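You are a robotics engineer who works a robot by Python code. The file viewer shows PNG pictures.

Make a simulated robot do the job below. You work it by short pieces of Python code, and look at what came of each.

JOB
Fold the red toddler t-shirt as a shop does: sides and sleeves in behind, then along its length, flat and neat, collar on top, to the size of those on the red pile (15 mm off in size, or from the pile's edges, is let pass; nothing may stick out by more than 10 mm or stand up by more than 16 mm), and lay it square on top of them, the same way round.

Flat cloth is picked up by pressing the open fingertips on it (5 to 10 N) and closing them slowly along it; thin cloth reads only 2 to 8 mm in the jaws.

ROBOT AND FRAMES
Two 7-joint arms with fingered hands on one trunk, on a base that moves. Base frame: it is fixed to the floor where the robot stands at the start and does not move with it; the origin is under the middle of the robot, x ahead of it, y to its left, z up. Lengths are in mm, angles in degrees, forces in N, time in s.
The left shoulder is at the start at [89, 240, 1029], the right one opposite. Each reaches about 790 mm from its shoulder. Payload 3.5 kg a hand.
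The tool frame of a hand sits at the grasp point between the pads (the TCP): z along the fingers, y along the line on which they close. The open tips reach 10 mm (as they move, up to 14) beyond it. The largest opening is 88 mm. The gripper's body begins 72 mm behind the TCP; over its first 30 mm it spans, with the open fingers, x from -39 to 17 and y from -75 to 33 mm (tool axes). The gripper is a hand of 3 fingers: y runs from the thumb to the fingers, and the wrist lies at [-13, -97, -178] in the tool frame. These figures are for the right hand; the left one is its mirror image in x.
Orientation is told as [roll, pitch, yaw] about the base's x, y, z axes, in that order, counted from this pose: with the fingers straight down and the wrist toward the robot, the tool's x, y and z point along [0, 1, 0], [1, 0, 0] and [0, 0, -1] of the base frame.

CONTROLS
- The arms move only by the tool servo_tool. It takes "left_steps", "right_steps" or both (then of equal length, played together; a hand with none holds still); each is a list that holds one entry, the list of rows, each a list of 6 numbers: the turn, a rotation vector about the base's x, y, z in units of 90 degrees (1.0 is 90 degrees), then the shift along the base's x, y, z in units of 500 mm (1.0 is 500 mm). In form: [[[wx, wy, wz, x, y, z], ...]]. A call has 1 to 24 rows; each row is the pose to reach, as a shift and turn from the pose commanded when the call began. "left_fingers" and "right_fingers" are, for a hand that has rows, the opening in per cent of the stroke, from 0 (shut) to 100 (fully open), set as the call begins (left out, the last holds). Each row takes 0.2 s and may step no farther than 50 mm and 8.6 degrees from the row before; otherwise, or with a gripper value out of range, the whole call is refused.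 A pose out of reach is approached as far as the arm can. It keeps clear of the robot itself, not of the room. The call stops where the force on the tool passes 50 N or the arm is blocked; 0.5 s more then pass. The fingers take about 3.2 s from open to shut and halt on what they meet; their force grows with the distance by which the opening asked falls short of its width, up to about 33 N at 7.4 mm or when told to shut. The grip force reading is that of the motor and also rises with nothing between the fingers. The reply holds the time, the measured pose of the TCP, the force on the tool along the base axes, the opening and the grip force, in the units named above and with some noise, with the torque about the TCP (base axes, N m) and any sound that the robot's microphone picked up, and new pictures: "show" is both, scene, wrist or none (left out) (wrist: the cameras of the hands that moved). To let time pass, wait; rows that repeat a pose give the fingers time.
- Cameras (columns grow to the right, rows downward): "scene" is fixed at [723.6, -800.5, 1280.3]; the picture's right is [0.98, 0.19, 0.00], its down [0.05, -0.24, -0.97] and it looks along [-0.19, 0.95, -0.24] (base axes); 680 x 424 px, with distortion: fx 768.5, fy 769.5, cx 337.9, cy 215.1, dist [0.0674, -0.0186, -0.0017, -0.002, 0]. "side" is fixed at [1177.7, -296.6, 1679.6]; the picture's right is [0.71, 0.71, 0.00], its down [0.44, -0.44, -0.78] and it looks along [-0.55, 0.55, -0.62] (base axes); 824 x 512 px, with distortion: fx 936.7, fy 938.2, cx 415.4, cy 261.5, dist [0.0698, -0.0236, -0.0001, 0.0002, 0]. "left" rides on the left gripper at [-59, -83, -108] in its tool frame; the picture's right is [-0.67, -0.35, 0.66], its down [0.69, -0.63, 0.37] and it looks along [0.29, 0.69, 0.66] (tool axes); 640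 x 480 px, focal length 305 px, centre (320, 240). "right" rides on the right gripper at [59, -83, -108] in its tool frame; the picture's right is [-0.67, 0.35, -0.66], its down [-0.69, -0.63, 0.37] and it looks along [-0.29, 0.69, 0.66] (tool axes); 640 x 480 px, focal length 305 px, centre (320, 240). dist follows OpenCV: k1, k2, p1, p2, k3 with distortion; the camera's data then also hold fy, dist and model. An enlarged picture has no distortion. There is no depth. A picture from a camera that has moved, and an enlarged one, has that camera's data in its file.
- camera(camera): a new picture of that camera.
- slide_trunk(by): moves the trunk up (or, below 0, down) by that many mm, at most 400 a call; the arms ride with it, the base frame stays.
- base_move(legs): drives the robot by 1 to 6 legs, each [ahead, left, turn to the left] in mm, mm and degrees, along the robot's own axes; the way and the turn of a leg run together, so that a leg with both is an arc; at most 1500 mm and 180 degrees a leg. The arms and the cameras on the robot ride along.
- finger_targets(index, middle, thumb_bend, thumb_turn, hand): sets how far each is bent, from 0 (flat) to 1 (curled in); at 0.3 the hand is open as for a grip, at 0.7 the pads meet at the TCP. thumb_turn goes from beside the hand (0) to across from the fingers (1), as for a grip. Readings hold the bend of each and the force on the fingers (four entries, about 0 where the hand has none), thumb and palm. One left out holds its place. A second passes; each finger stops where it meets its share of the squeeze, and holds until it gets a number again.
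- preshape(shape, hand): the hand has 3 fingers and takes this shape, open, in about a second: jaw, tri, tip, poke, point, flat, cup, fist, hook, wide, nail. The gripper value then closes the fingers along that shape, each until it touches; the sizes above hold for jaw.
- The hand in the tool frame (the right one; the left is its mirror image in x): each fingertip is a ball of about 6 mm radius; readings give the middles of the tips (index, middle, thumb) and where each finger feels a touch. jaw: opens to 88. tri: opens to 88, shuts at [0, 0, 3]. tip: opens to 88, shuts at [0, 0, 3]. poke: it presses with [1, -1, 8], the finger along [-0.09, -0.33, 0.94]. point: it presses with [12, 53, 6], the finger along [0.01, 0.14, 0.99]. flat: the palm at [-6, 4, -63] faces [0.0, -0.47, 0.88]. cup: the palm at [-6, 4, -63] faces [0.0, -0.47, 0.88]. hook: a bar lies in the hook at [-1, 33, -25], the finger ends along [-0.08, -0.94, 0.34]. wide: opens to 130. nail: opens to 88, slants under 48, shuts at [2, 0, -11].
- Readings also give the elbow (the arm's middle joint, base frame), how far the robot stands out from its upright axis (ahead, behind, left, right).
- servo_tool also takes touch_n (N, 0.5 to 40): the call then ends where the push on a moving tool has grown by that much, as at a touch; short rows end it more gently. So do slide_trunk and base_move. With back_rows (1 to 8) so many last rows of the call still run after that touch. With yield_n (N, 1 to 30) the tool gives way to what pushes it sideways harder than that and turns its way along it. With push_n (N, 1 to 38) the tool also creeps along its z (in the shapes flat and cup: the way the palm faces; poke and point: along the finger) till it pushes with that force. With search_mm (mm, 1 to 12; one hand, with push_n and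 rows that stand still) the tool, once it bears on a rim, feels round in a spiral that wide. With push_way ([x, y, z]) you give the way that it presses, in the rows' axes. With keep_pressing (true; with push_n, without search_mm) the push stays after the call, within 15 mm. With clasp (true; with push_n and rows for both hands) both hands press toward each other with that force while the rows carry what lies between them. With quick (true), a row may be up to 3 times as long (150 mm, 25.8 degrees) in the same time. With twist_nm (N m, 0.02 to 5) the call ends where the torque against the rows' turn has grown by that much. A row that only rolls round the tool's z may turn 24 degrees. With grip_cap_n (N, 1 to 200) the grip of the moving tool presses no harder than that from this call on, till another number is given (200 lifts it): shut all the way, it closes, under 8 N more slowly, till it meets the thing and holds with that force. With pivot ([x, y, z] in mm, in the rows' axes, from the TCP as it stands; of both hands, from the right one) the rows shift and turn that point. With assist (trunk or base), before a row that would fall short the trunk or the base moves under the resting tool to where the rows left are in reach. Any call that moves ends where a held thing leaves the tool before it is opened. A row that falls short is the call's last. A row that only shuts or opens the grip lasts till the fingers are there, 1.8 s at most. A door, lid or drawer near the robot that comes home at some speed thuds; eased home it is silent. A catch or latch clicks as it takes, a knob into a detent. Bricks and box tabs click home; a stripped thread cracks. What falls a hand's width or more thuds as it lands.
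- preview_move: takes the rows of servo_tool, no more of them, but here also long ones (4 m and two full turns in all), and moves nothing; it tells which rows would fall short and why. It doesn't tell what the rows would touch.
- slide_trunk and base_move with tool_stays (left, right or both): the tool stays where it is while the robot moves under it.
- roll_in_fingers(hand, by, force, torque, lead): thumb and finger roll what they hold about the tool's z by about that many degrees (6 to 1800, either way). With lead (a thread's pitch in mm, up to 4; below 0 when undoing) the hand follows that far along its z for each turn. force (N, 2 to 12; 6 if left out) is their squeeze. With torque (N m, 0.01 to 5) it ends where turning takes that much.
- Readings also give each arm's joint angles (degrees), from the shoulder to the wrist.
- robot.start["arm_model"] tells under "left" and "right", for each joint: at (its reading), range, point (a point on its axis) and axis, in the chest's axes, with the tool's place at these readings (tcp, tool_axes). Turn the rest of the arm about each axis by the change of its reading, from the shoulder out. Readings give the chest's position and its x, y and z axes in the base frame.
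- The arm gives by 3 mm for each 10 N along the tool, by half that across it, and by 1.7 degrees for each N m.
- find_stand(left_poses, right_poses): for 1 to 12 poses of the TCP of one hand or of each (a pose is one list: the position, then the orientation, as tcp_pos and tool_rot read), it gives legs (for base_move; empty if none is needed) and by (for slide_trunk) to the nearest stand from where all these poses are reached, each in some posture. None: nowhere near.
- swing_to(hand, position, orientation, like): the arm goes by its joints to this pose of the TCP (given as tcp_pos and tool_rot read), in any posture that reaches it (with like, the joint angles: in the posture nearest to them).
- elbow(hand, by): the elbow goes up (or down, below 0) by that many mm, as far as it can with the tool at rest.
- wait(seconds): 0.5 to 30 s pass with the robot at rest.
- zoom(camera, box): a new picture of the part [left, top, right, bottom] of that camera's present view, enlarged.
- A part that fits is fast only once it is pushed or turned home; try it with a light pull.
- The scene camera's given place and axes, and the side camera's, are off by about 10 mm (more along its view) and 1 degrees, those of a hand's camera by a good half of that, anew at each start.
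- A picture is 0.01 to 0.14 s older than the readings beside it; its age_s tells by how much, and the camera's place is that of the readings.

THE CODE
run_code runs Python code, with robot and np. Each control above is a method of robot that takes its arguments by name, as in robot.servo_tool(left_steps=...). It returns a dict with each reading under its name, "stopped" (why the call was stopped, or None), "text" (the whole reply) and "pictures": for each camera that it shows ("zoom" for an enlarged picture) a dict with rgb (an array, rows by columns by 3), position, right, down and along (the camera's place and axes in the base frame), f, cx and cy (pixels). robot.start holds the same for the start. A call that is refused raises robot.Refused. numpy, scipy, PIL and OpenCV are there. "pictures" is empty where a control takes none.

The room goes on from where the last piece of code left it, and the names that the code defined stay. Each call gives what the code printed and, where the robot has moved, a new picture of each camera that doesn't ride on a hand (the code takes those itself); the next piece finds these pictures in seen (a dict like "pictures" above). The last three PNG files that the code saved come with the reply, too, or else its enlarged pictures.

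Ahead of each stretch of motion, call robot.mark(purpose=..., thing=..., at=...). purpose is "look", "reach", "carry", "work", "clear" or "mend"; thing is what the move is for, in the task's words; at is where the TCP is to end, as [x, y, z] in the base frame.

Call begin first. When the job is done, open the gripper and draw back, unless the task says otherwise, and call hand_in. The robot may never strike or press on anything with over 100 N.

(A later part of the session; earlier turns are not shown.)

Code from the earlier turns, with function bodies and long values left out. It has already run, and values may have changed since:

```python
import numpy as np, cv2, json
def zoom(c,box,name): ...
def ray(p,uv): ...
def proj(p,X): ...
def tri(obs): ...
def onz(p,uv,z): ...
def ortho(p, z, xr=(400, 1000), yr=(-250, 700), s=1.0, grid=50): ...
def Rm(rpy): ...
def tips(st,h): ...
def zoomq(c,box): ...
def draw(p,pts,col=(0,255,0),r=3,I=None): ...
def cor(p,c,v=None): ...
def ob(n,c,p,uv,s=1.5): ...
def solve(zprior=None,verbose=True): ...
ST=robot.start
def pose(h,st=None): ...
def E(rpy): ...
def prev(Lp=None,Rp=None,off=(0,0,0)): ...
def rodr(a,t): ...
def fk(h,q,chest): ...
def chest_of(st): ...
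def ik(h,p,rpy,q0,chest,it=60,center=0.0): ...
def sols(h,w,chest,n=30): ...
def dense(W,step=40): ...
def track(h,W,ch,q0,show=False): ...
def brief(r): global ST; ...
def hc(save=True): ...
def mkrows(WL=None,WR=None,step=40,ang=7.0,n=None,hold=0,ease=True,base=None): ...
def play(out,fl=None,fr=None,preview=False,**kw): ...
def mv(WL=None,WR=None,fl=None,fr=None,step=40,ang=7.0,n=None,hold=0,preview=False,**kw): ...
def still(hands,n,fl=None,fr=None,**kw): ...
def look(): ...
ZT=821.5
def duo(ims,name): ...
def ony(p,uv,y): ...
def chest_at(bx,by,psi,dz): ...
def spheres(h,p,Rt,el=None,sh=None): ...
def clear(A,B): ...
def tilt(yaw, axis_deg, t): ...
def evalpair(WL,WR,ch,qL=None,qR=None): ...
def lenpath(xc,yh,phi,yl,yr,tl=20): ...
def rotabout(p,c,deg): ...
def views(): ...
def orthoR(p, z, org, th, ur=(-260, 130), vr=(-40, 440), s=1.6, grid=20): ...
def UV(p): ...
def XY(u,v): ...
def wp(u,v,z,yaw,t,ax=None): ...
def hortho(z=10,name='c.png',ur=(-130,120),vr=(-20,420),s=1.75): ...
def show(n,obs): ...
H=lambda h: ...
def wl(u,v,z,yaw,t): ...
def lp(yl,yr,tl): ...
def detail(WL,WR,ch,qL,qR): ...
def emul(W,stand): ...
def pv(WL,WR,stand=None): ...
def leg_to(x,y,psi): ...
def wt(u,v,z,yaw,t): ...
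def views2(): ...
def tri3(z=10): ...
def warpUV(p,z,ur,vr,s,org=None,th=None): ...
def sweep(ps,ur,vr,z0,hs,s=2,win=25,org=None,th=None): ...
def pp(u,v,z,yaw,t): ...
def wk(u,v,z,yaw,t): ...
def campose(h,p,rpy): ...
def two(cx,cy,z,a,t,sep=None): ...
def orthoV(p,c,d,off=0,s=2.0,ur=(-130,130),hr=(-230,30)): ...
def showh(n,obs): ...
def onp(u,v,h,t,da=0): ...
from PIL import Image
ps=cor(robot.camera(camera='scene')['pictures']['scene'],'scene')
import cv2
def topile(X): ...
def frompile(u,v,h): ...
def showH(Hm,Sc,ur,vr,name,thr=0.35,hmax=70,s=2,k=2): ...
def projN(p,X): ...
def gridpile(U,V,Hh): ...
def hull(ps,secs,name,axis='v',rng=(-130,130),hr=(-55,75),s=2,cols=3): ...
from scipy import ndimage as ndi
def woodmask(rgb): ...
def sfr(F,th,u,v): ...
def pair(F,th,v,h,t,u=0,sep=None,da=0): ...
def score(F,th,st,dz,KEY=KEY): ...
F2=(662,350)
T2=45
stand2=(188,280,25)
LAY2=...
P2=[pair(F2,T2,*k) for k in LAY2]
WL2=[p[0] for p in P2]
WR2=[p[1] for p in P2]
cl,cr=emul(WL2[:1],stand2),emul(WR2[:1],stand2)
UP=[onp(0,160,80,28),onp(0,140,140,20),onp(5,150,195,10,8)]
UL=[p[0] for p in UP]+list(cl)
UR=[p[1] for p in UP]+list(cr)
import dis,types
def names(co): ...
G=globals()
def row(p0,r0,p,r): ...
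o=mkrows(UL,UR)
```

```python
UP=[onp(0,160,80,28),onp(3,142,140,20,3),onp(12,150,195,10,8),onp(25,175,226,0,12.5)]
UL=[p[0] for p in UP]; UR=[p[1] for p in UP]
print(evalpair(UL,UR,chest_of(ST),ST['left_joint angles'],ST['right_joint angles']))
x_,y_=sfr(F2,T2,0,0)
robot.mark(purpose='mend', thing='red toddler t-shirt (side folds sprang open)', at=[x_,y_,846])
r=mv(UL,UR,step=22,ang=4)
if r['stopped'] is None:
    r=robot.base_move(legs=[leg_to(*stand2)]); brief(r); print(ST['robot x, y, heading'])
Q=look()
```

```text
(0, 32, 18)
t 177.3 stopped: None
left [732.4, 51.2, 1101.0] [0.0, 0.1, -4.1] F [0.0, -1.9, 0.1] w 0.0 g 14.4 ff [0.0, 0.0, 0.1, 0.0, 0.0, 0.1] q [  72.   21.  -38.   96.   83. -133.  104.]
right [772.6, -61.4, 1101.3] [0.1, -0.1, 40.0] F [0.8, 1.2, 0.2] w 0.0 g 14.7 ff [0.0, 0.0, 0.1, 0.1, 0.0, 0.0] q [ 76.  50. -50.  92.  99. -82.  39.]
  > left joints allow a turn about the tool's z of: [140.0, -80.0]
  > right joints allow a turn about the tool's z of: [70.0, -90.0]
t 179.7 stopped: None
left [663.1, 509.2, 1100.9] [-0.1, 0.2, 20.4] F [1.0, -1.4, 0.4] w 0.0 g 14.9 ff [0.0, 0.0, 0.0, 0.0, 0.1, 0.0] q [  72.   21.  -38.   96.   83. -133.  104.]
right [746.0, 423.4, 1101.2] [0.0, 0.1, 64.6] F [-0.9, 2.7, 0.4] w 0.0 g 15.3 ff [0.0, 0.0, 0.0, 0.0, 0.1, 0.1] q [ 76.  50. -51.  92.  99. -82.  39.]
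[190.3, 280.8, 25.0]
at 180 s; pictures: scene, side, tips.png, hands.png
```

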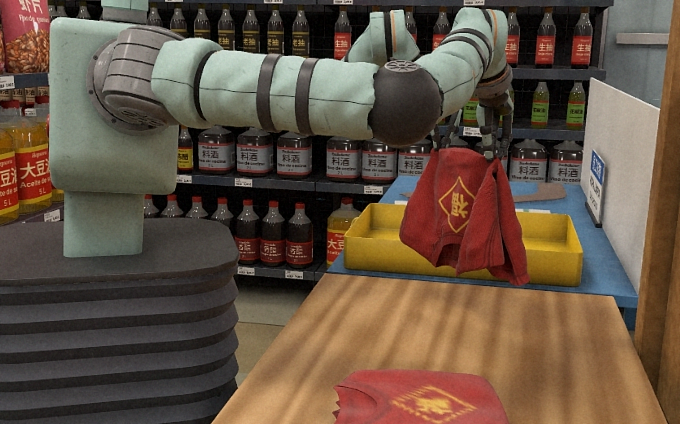

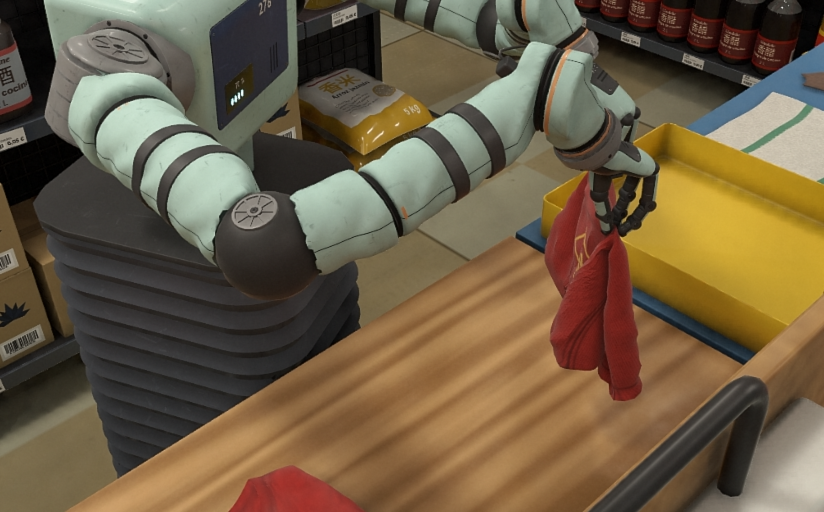

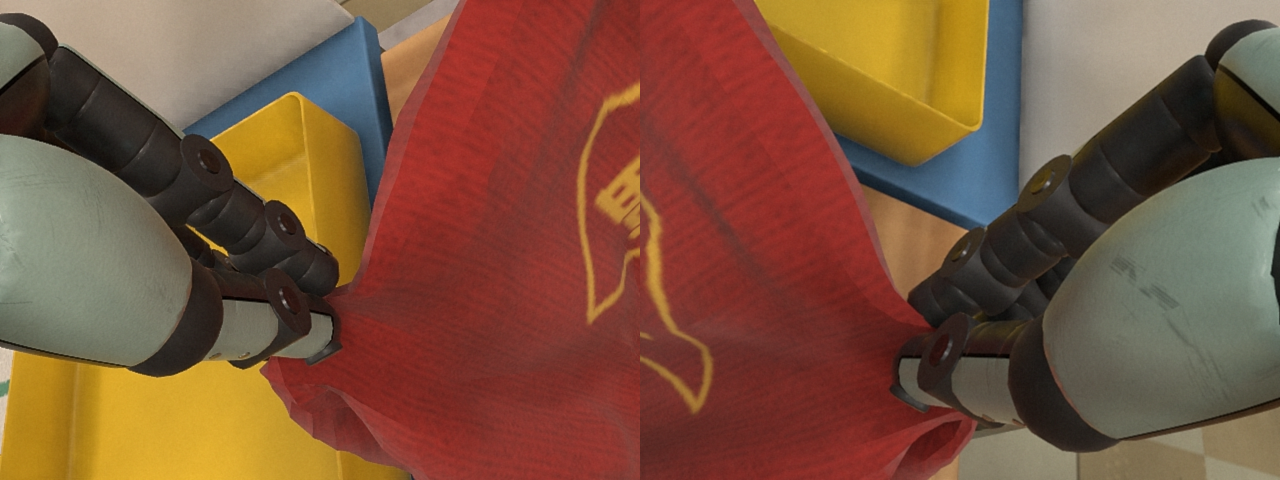

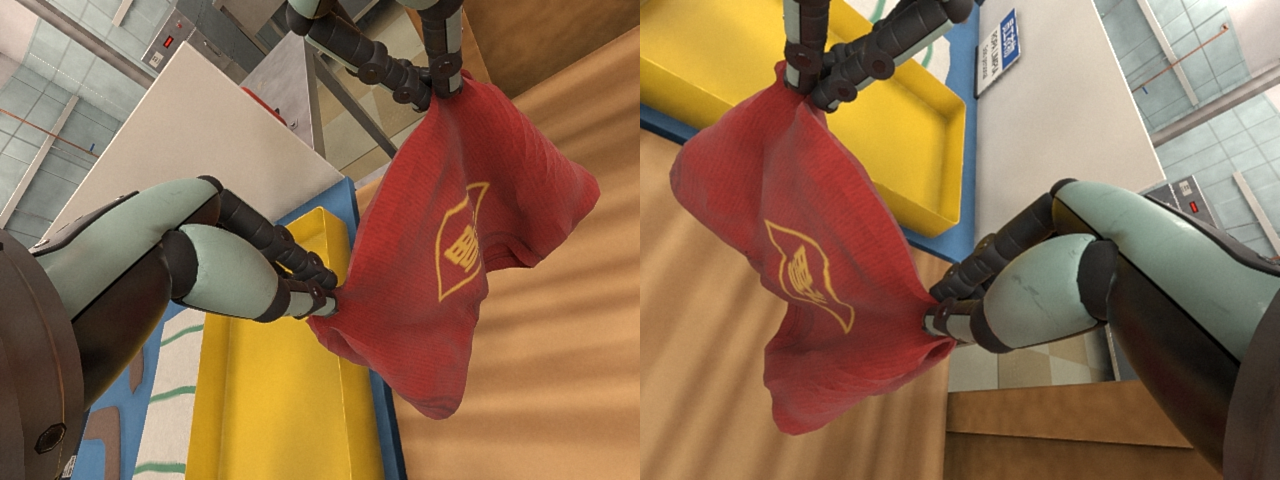

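```python
def tostrip(X,F=None,th=None):
    F=F2 if F is None else F; th=T2 if th is None else th
    X=np.array(X,float); d=X[:2]-np.array(F); a=np.radians(th)
    return np.round([d@[np.sin(a),-np.cos(a)], d@[np.cos(a),np.sin(a)], X[2]-ZT],1)
zs=cor(zoomq('scene',[380,130,560,300]),'scene'); zd=cor(zoomq('side',[500,160,700,420]),'side')
duo([zs['rgb'],cv2.resize(zd['rgb'],None,fx=zs['rgb'].shape[0]/zd['rgb'].shape[0],fy=zs['rgb'].shape[0]/zd['rgb'].shape[0])] if False else [zs['rgb']],'a.png') if False else None
Image.fromarray(zs['rgb']).save('a.png'); Image.fromarray(zd['rgb']).save('b.png')
pl=cor(Q['left'],'left'); pr=cor(Q['right'],'right')
print(tostrip(pose('left')[0]),tostrip(pose('right')[0]))
for n,a_,b_ in [('R shoulder',(598,185),(783-640,433)),('L shoulder',(440,417),(672-640,178))]:
    o=tri([(pl,a_),(pr,b_)]); print(n,tostrip(o[0]),o[1],proj(zs,o[0]),proj(zd,o[0]))
```

```text
[-111.8  113.3  279.4] [  7.5 111.3 279.7]
R shoulder [ 35.2  55.6 145.6] [0.3, 0.3] [347.08918379 285.94667327] [327.84214829 342.95981989]
L shoulder [-169.9   88.9   98.8] [0.8, 0.8] [176.5179221 277.3211598] [337.42473147 189.03633736]
at 183 s; pictures: a.png, b.png
```

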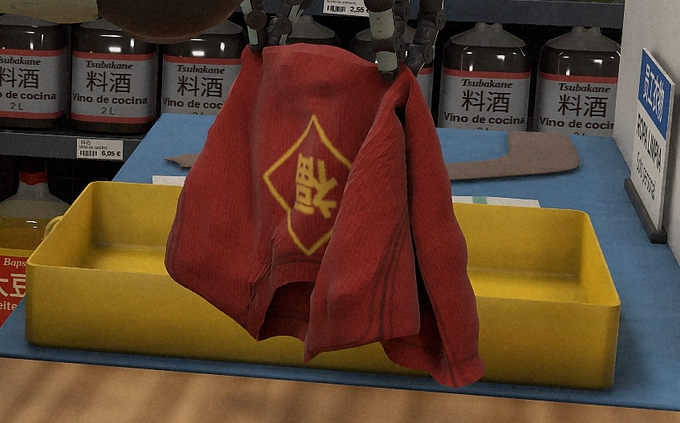

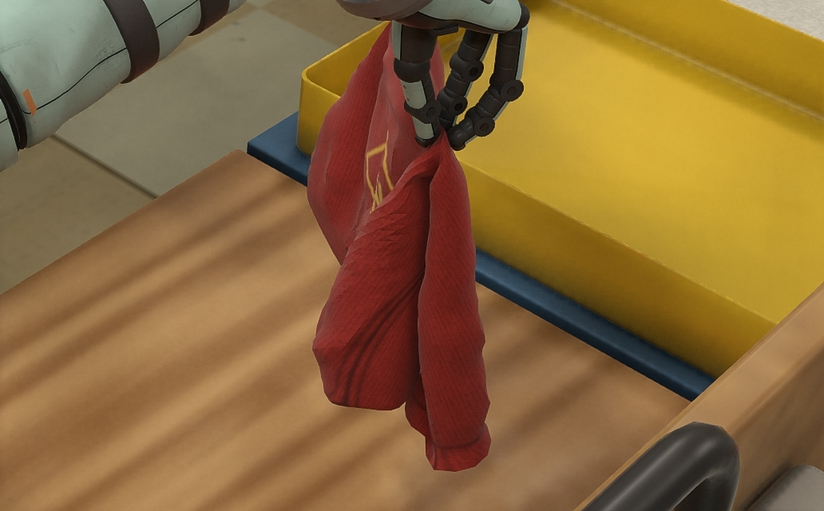

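```python
zs=cor(zoomq('scene',[380,130,560,300]),'scene'); zd=cor(zoomq('side',[500,160,700,420]),'side')
Q=look(); pl=cor(Q['left'],'left'); pr=cor(Q['right'],'right')
for n,a_,b_ in [('R neck',(307,360),(330,403)),('R sh',(420,335),(405,403)),('hem R',(450,386),(450,470))]:
    o=tri([(zs,a_),(zd,b_)]); print(n,tostrip(o[0]),o[1],proj(pl,o[0]),proj(pr,o[0])+[640,0])
def gridstrip(U,V,Hh):
    a=np.radians(T2); return np.stack([F2[0]+U*np.sin(a)+V*np.cos(a), F2[1]-U*np.cos(a)+V*np.sin(a), ZT+Hh],-1)
def redmask(rgb):
    hsv=cv2.cvtColor(cv2.GaussianBlur(rgb,(3,3),0),cv2.COLOR_RGB2HSV).astype(float)
    red=((hsv[...,0]<=8)|(hsv[...,0]>168))&(hsv[...,1]>70)
    return ndi.binary_fill_holes(ndi.binary_closing(red,iterations=2))
tiles=[]
for h in (70,85,100,120,150,190):
    U,V=np.meshgrid(np.arange(-220,100,0.7),np.arange(220,0,-0.7)); X=gridstrip(U,V,np.full_like(U,h)); cnt=np.zeros(U.shape)
    for p in (zs,zd,pl,pr):
        m=redmask(p['rgb']); x,y,z=projN(p,X); ok=(z>0)&(x>=0)&(y>=0)&(x<m.shape[1]-1)&(y<m.shape[0]-1)
        e=np.ones(U.shape,bool); e[ok]=m[np.round(y[ok]).astype(int),np.round(x[ok]).astype(int)]; cnt+=e
    img=np.full(U.shape+(3,),255,np.uint8); img[cnt==3]=(255,225,225); img[cnt==4]=(200,60,60)
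    for u in range(-200,100,50): j=int((u+220)/0.7); img[:,j]=150; cv2.putText(img,str(u),(j,img.shape[0]-3),0,0.35,(0,0,0))
    for v in range(50,220,50): i=int((220-v)/0.7); img[i]=150; cv2.putText(img,str(v),(0,i),0,0.35,(0,0,0))
    cv2.putText(img,'h=%d'%h,(200,14),0,0.5,(0,0,0)); tiles.append(img)
Image.fromarray(np.vstack([np.hstack(tiles[:3]),np.hstack(tiles[3:])])).save('h.png')
```

```text
R neck [ 7.7 61.  82.9] [9.1, 9.1] [575.79900189 250.88172947] [749.09539265 392.65619471]
R sh [ 53.1 101.3 112.8] [2.0, 2.0] [539.7037576 177.5500029] [839.33912621 402.19505762]
hem R [ 61.7 128.3  73.2] [3.0, 3.0] [519.87033114 185.52597314] [851.34883453 389.7628426 ]
at 183 s; pictures: tips.png, hands.png, h.png
```

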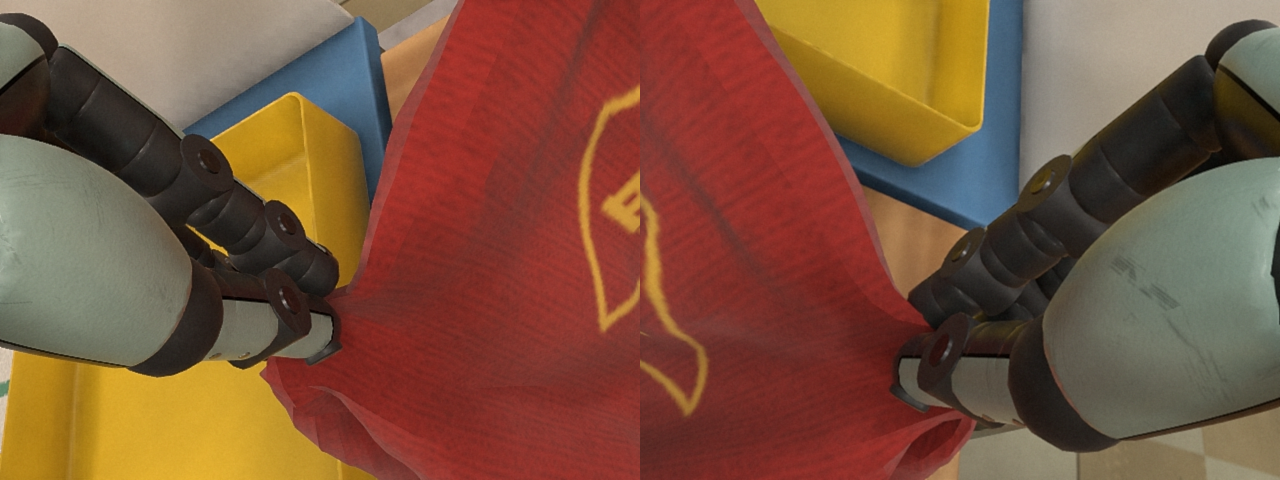

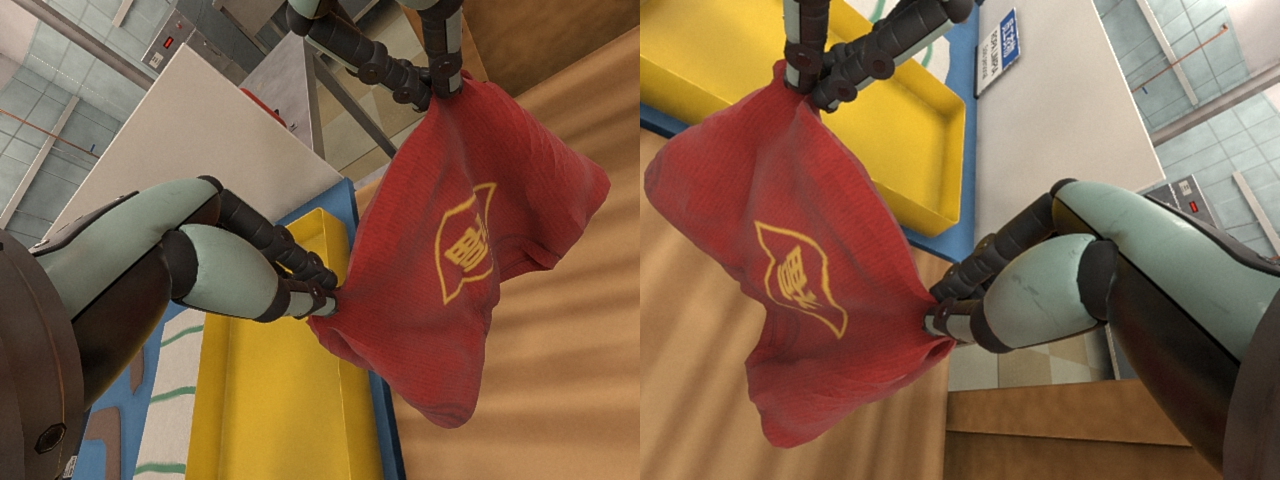

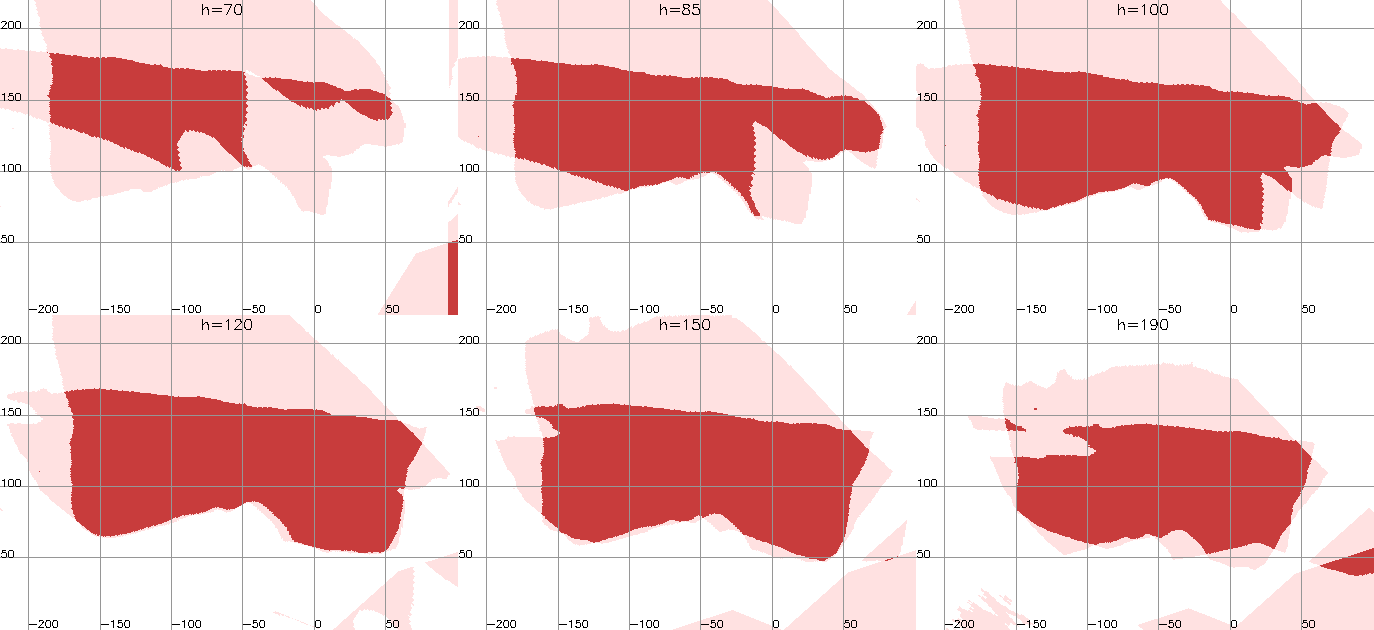

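```python
LAY2=[(185,250,-8,-20),(222,215,-15,0),(222,189,-17,0),(183,177,-18,0),(143,153,-18,0),(90,107,-18,0),(42,58,-18,0),(10,27,-18,0),(0,16,-18,0)]
P2=[pair(F2,T2,*k) for k in LAY2]; WL2=[p[0] for p in P2]; WR2=[p[1] for p in P2]
print(evalpair(WL2,WR2,chest_of(ST),ST['left_joint angles'],ST['right_joint angles']))
r=mv(WL2,WR2,step=20,ang=4)
Q=look()
def sviews(z=15,ur=(-160,160),vr=(-230,260),s=1.4,hands=True):
    global zs,zd,pl,pr
    zs=cor(zoomq('scene',[250,250,620,424]),'scene'); zd=cor(zoomq('side',[300,240,760,512]),'side')
    ps_=[zs,zd]
    if hands: pl=cor(Q['left'],'left'); pr=cor(Q['right'],'right'); ps_+=[pl,pr]
    ims=[np.array(orthoR(p,ZT+z,np.array(F2,float),T2,ur,vr,s)) for p in ps_]
    img=np.hstack(ims[:2]) if not hands else np.vstack([np.hstack(ims[:2]),np.hstack(ims[2:])])
    Image.fromarray(img).save('o.png')
sviews(vr=(-60,260),s=2)
```

```text
(0, 27, 18)
t 187.2 stopped: None
left [731.8, 501.6, 995.0] [7.6, -16.5, 20.1] F [0.2, -0.6, 0.7] w 0.0 g 14.8 ff [0.0, 0.0, 0.0, 0.1, 0.0, 0.0] q [  65.   14.  -53.   83.   39. -102.   91.]
right [815.3, 418.3, 994.2] [-6.2, -16.9, 65.9] F [-0.3, -0.1, 0.0] w 0.0 g 14.7 ff [0.0, 0.0, 0.0, 0.0, 0.0, 0.0] q [ 56.  46. -44.  86.  72. -51.  16.]
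  > left joints allow a turn about the tool's z of: [120.0, -60.0]
  > right joints allow a turn about the tool's z of: [90.0, -80.0]
t 190.2 stopped: None
left [619.3, 390.4, 847.9] [7.6, -16.5, 20.1] F [1.7, -0.3, 1.0] w 0.0 g 14.9 ff [0.0, 0.0, 0.0, 0.1, 0.0, 0.1] q [  46.    4.  -70.   89.   21. -109.  110.]
right [703.3, 306.7, 847.5] [-6.2, -16.9, 65.9] F [0.7, 1.1, 2.0] w 0.0 g 15.5 ff [0.0, 0.0, 0.0, 0.1, 0.0, 0.1] q [ 23.  53. -41. 107.  46. -36.  21.]
  > left joints allow a turn about the tool's z of: [90.0, -30.0]
  > right joints allow a turn about the tool's z of: [70.0, -20.0]
at 191 s; pictures: scene, side, tips.png, hands.png, o.png
```

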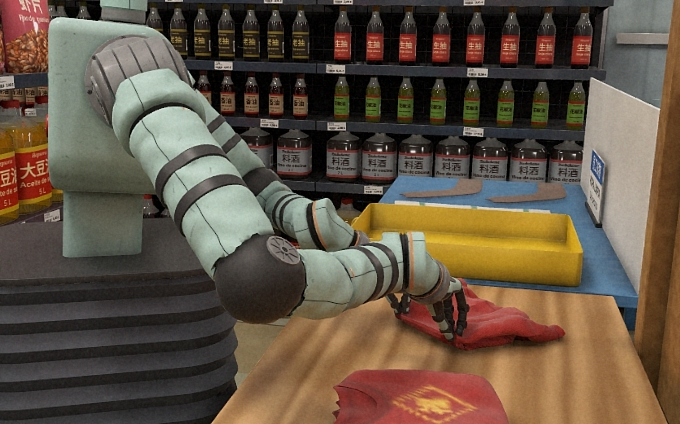

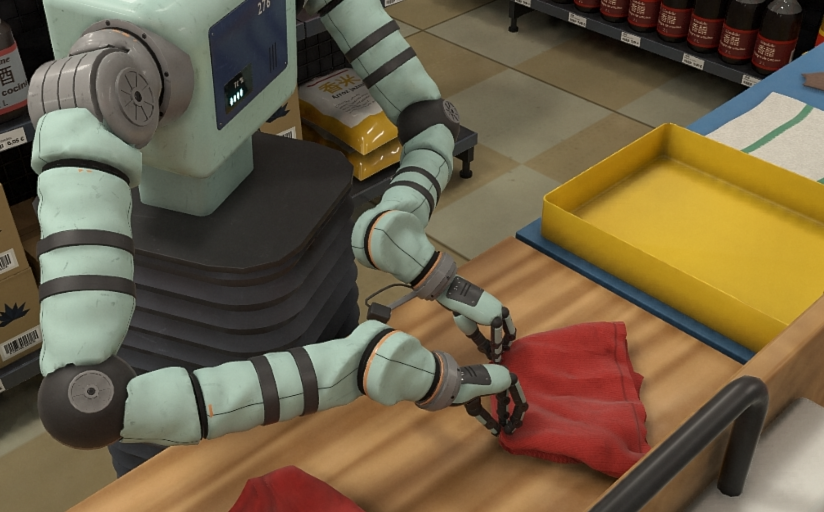

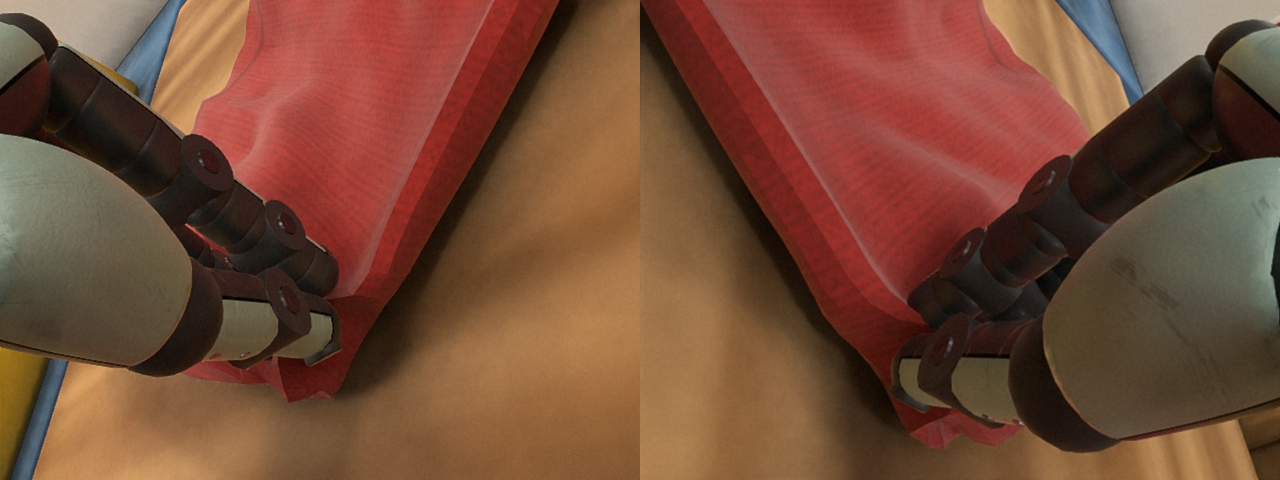

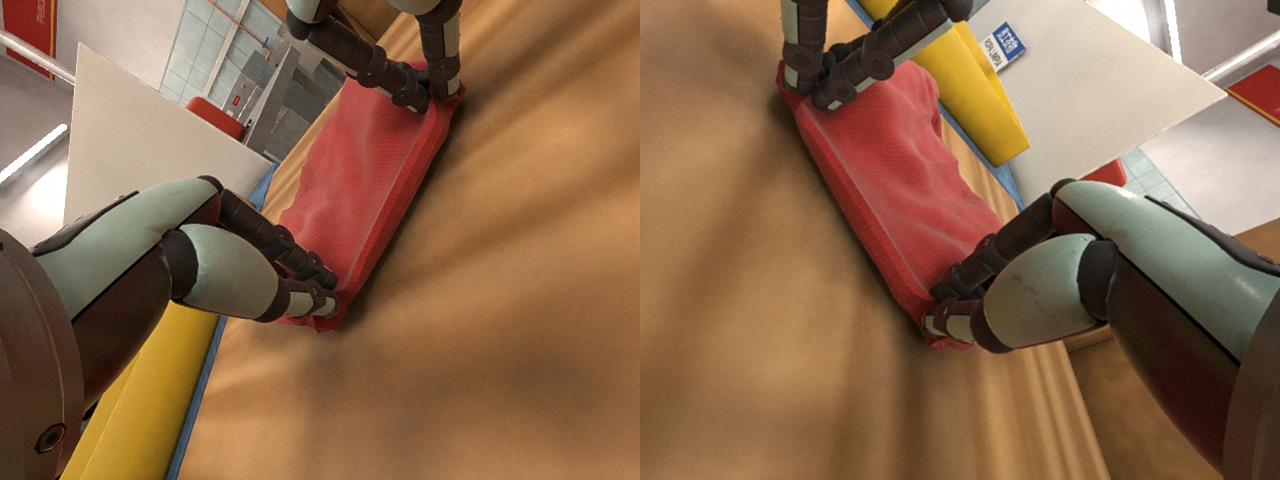

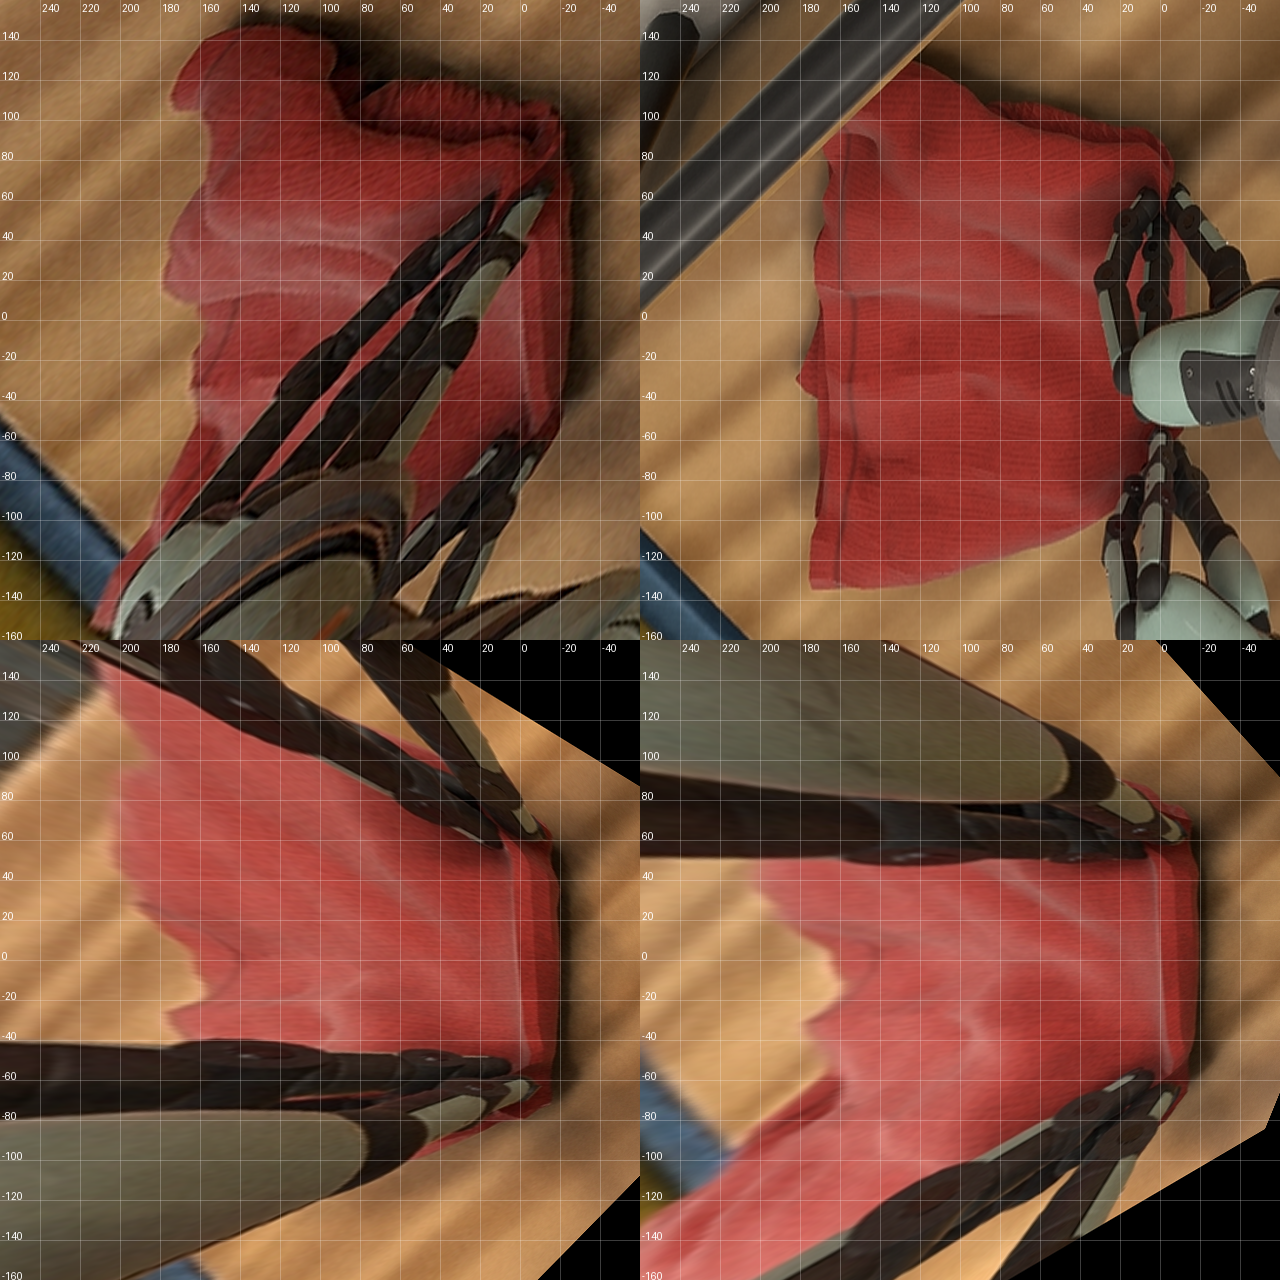

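```python
robot.mark(purpose='clear', thing='red toddler t-shirt', at=[*sfr(F2,T2,0,10),ZT+80])
r=mv(*[[q] for q in pair(F2,T2,0,17,-18)],fl=28,fr=28,n=4)
A=[pair(F2,T2,*k) for k in [(-3,40,-15),(20,75,-8),(100,90,2),(165,62,10)]]
AL=[p[0] for p in A]; AR=[p[1] for p in A]
print(evalpair(AL,AR,chest_of(ST),ST['left_joint angles'],ST['right_joint angles']))
robot.mark(purpose='mend', thing='hem of the red toddler t-shirt', at=[*sfr(F2,T2,0,165),ZT+72])
r=mv(AL,AR,fl=45,fr=45,step=28,ang=5)
Q=look(); sviews(vr=(-60,260),s=2)
```

```text
t 193.2 stopped: None
left [620.1, 392.3, 849.0] [7.7, -16.4, 19.6] F [0.7, 0.0, 0.7] w 24.3 g 0.0 ff [0.1, 0.1, 0.1, 0.0, 0.1, 0.1] q [  46.    5.  -70.   89.   21. -109.  110.]
right [704.6, 307.6, 848.4] [-6.2, -16.9, 65.9] F [0.7, -0.1, 2.0] w 25.6 g 0.1 ff [0.0, 0.0, 0.0, 0.0, 0.0, 0.1] q [ 23.  53. -41. 107.  46. -36.  21.]
  > left joints allow a turn about the tool's z of: [90.0, -30.0]
  > right joints allow a turn about the tool's z of: [70.0, -20.0]
(0, 28, 18)
t 195.8 stopped: None
left [736.7, 508.1, 892.8] [-4.1, 9.3, 20.6] F [0.5, -0.9, 1.5] w 38.1 g 0.0 ff [0.1, 0.0, 0.0, 0.0, 0.1, 0.0] q [ 64.   8. -43.  56.  54. -86.  71.]
right [821.5, 425.1, 893.7] [3.2, 9.3, 65.4] F [0.0, 1.6, 1.4] w 39.4 g 0.1 ff [0.1, 0.0, 0.0, 0.0, 0.0, 0.1] q [ 68.  27. -51.  45.  94. -70.   3.]
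  > left joints allow a turn about the tool's z of: [60.0, -40.0]
  > right joints allow a turn about the tool's z of: [90.0, -10.0]
at 196 s; pictures: scene, side, tips.png, hands.png, o.png
```

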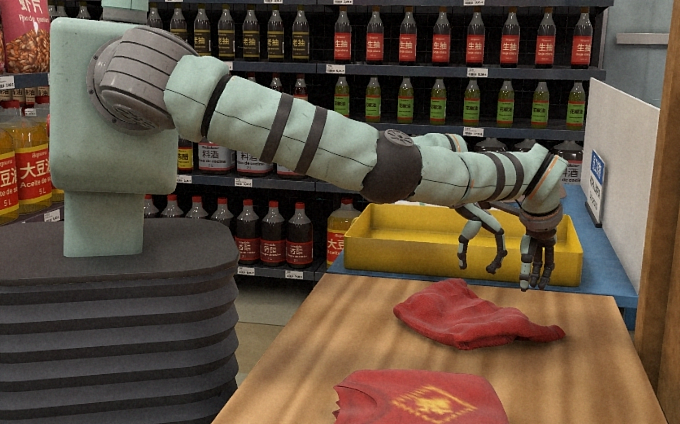

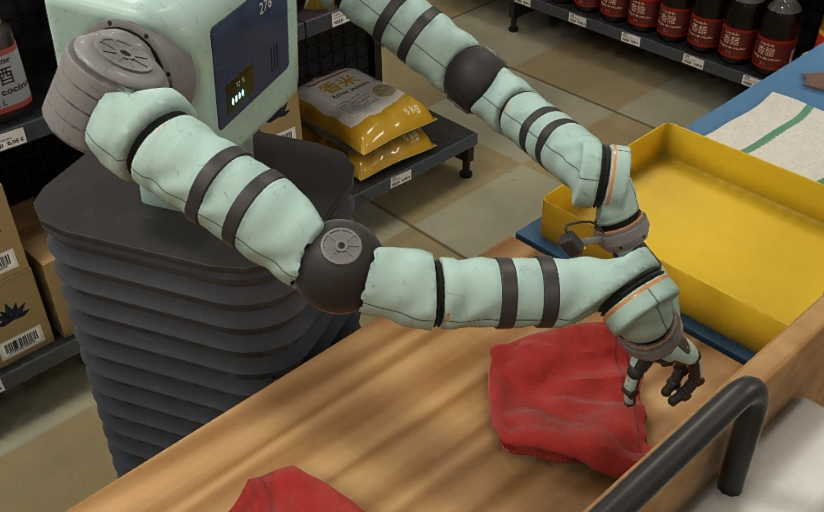

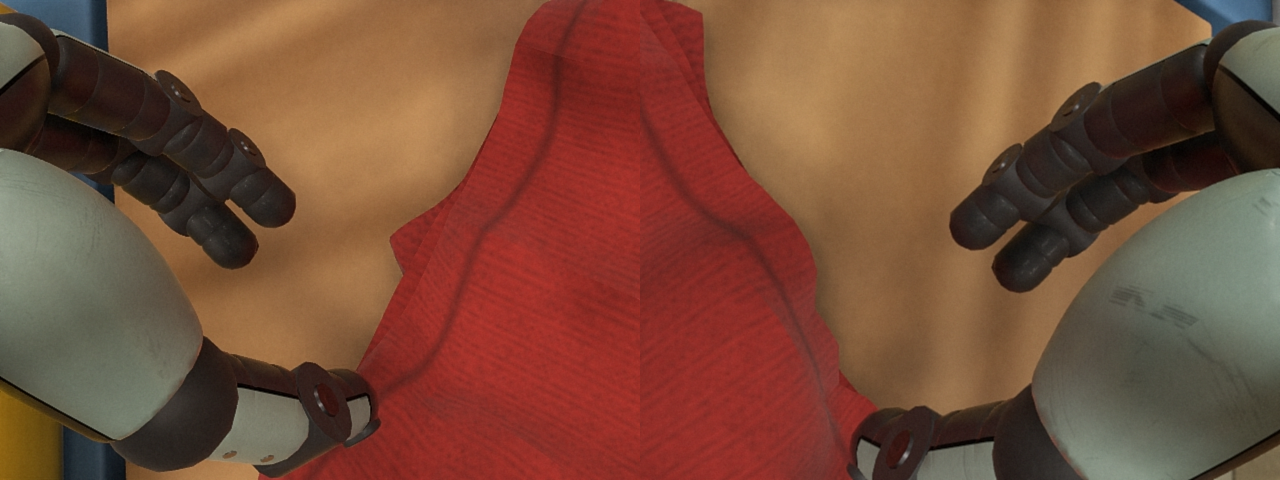

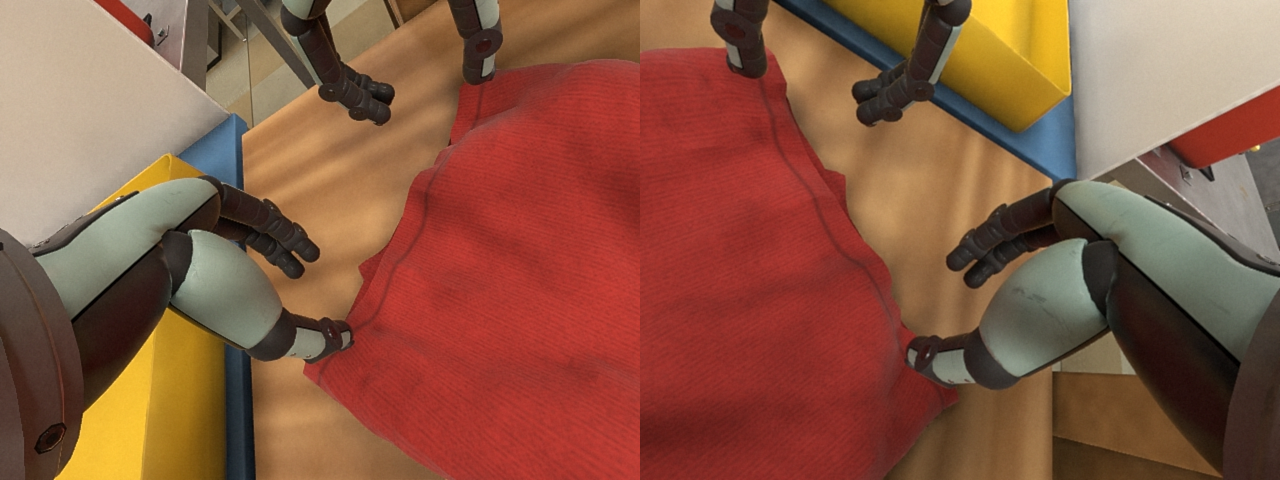

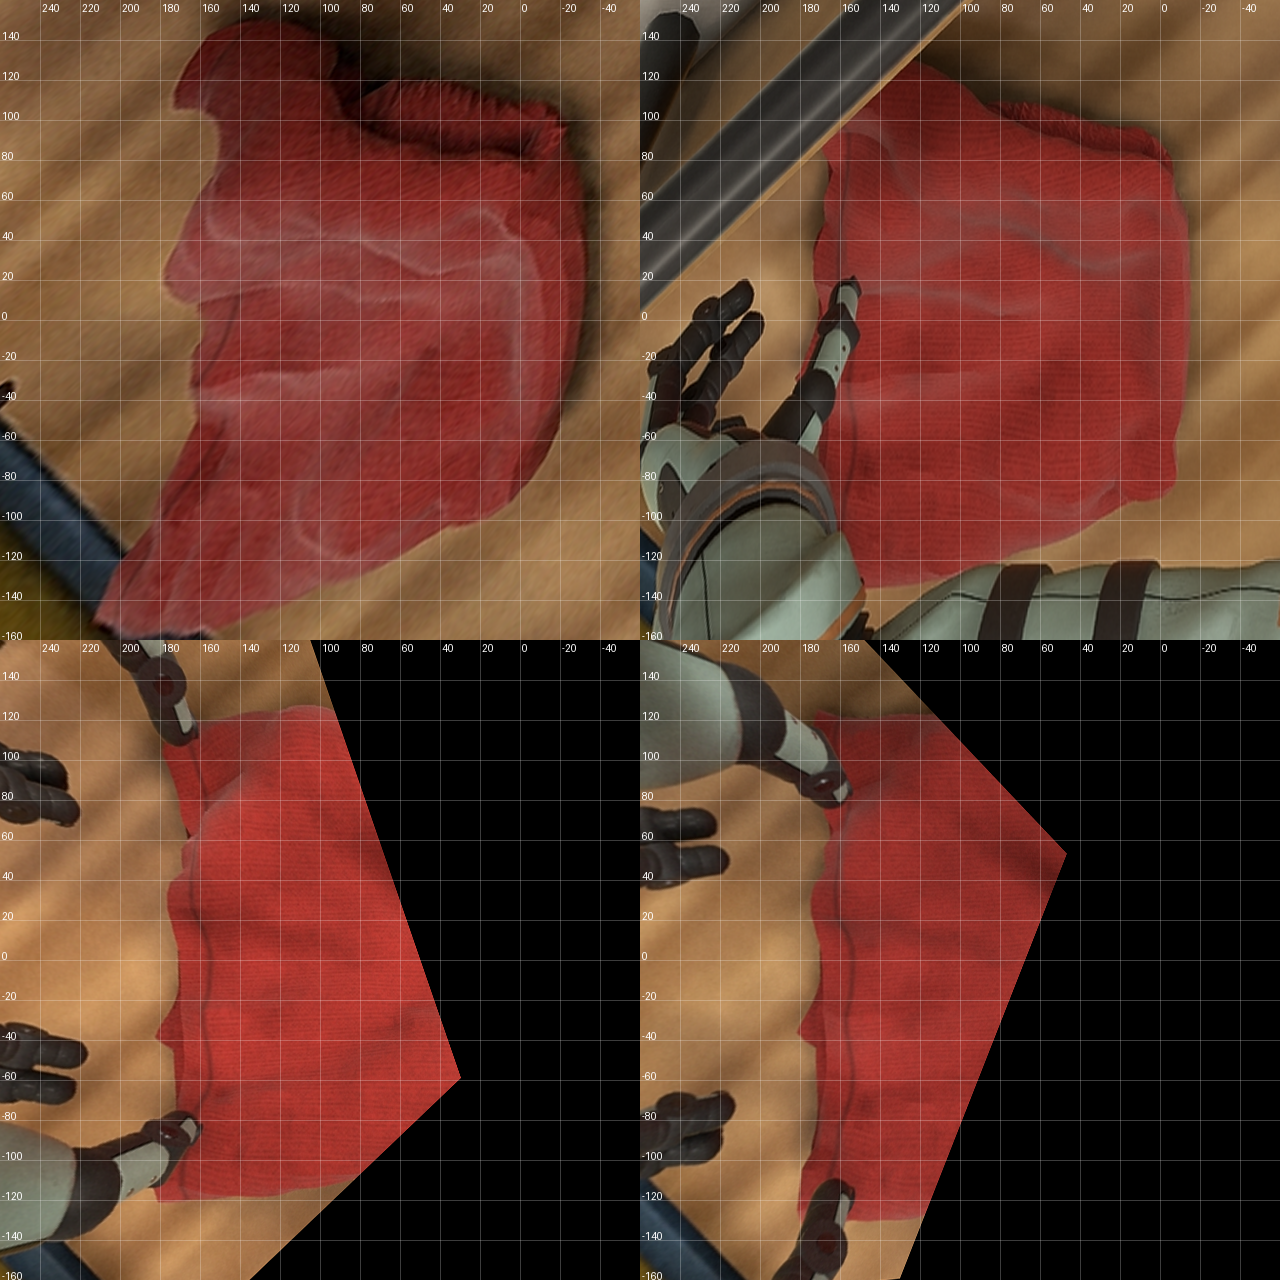

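```python
zs=cor(zoomq('scene',[385,255,575,365]),'scene'); zd=cor(zoomq('side',[470,300,690,490]),'side')
Image.fromarray(zs['rgb']).save('a.png'); Image.fromarray(zd['rgb']).save('b.png')
for n,obs in [('hemL',[(pl,(304,372)),(ps,(462,279))]),('hemL2',[(pl,(304,372)),(pr,(776-640,53))]),('neckL',[(pl,(359,266)),(pr,(845-640,175))]),('hemR',[(pr,(958-640,400)),(ps,(561,327))])]:
    o=tri(obs); print(n,tostrip(o[0]),o[1])
Hm,Sc=sweep([pl,pr],(-130,130),(90,190),ZT,np.arange(0,50,1.),org=np.array(F2,float),th=T2)
_=showH(Hm,Sc,(-130,130),(90,190),'h.png',hmax=50)
```

```text
hemL [-111.4  174.9   29.5] [3.2, 3.2]
hemL2 [-115.2  175.9   26.3] [1.6, 1.6]
neckL [-37.9 184.6  10.2] [0.0, 0.0]
hemR [123.2 169.2  17.5] [0.6, 0.6]
at 196 s; pictures: a.png, b.png, h.png
```

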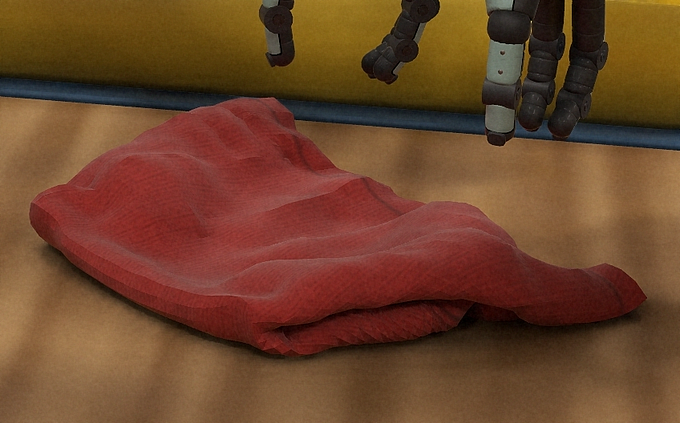

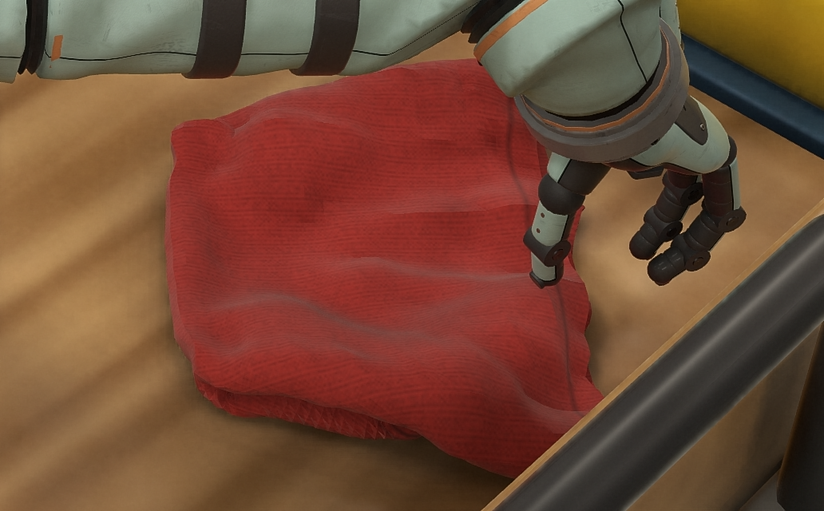

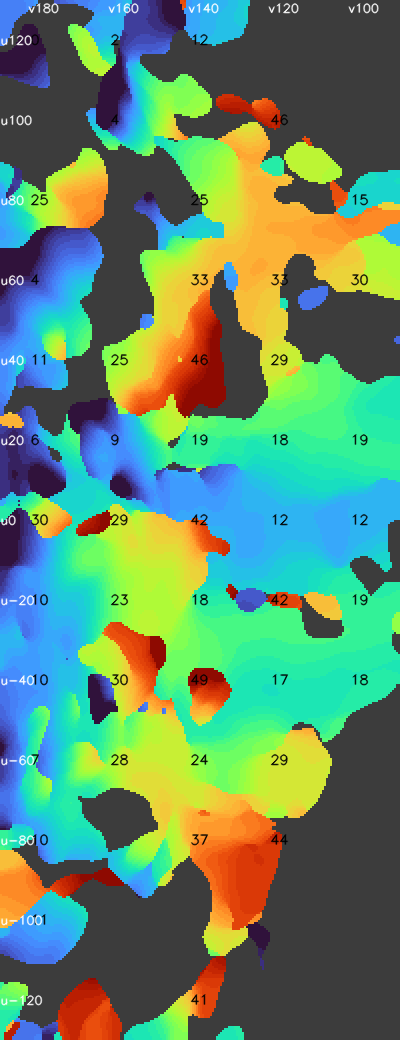

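```python
def sp(u,v,h,dyaw,t=0,ax=0):
    """pose in strip frame; h = height of the tips' underside over the table; tilt t about the axis across direction T2+ax"""
    x,y=sfr(F2,T2,u,v); return [x,y,ZT+10+h]+list(tilt(T2+dyaw,T2+ax,t))
print(np.round(sp(59.5,0,0,20,10),1), np.round(pair(F2,T2,0,0,10)[1],1))
ch=chest_of(ST)
for dl,dr in [(0,0),(-12,10),(-24,20),(-35,5),(-45,0)]:
    print(dl,dr,[evalpair([sp(-98,v,h,dl,t)],[sp(103,v,h,dr,t)],ch) for v,h,t in [(168,14,5),(163,3,0),(100,130,5),(0,170,0),(-100,130,0),(-150,75,0),(-190,12,0),(-190,12,-10)]])
```

```text
[704.1 307.9 831.5   3.5   9.4  65.3] [704.1 307.9 831.5   3.5   9.4  65.3]
0 0 [(0, 34, 23), (0, 33, 23), (0, 38, 23), (0, 6, 23), (33, 0, 23), (0, 4, 23), (0, 9, 23), (0, 9, 23)]
-12 10 [(0, 37, 60), (0, 38, 60), (0, 44, 60), (0, 23, 60), (7, 0, 60), (0, 7, 60), (0, 14, 60), (0, 14, 60)]
-24 20 [(0, 26, 99), (0, 38, 99), (0, 49, 99), (0, 32, 99), (0, 17, 99), (0, 11, 99), (0, 16, 99), (0, 16, 99)]
-35 5 [(0, 41, 95), (0, 45, 95), (0, 52, 95), (0, 30, 95), (0, 12, 95), (0, 9, 95), (0, 12, 95), (0, 13, 95)]
-45 0 [(0, 43, 106), (0, 47, 106), (0, 52, 106), (0, 29, 106), (0, 11, 106), (0, 8, 106), (0, 11, 106), (0, 12, 106)]
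at 196 s; pictures: none, as the robot has not moved
```

```python
arc=[(160,50,5),(120,118,5),(60,158,2),(-10,168,0),(-80,150,-3),(-140,102,-6),(-178,48,-8),(-192,14,-8)]
GL=[sp(-90,168,50,-24,6),sp(-98,168,15,-24,5)]; GR=[sp(92,164,42,20,6),sp(103,163,3,20,3)]
OL=[sp(-98,v,h,-24,t) for v,h,t in arc]; OR_=[sp(103,v-3,h-(8 if i==0 else 0),20,t) for i,(v,h,t) in enumerate(arc)]
pv(GL+OL,GR+OR_)
print(evalpair(GL+OL,GR+OR_,chest_of(ST),ST['left_joint angles'],ST['right_joint angles']))
robot.mark(purpose='mend', thing='hem corners of the red toddler t-shirt', at=GR[-1][:3])
r=mv(GL,GR,step=14,ang=4)
Q=look()
```

```text
['every row is in reach']
(16, 0, 81)
t 198.1 stopped: None
left [711.5, 538.9, 846.2] [-2.2, 4.7, 21.2] F [-0.8, -1.1, 1.1] w 38.1 g 0.1 ff [0.0, 0.1, 0.0, 0.0, 0.0, 0.0] q [ 56.  13. -46.  64.  46. -80.  72.]
right [850.2, 392.5, 833.6] [1.1, 2.7, 64.9] F [0.8, 0.6, 2.4] w 39.4 g 0.0 ff [0.0, 0.0, 0.0, 0.1, 0.0, 0.0] q [ 62.  26. -46.  37.  92. -56. -17.]
  > left joints allow a turn about the tool's z of: [70.0, -50.0]
  > right joints allow a turn about the tool's z of: [90.0, 0.0]
at 198 s; pictures: scene, side, tips.png, hands.png
```

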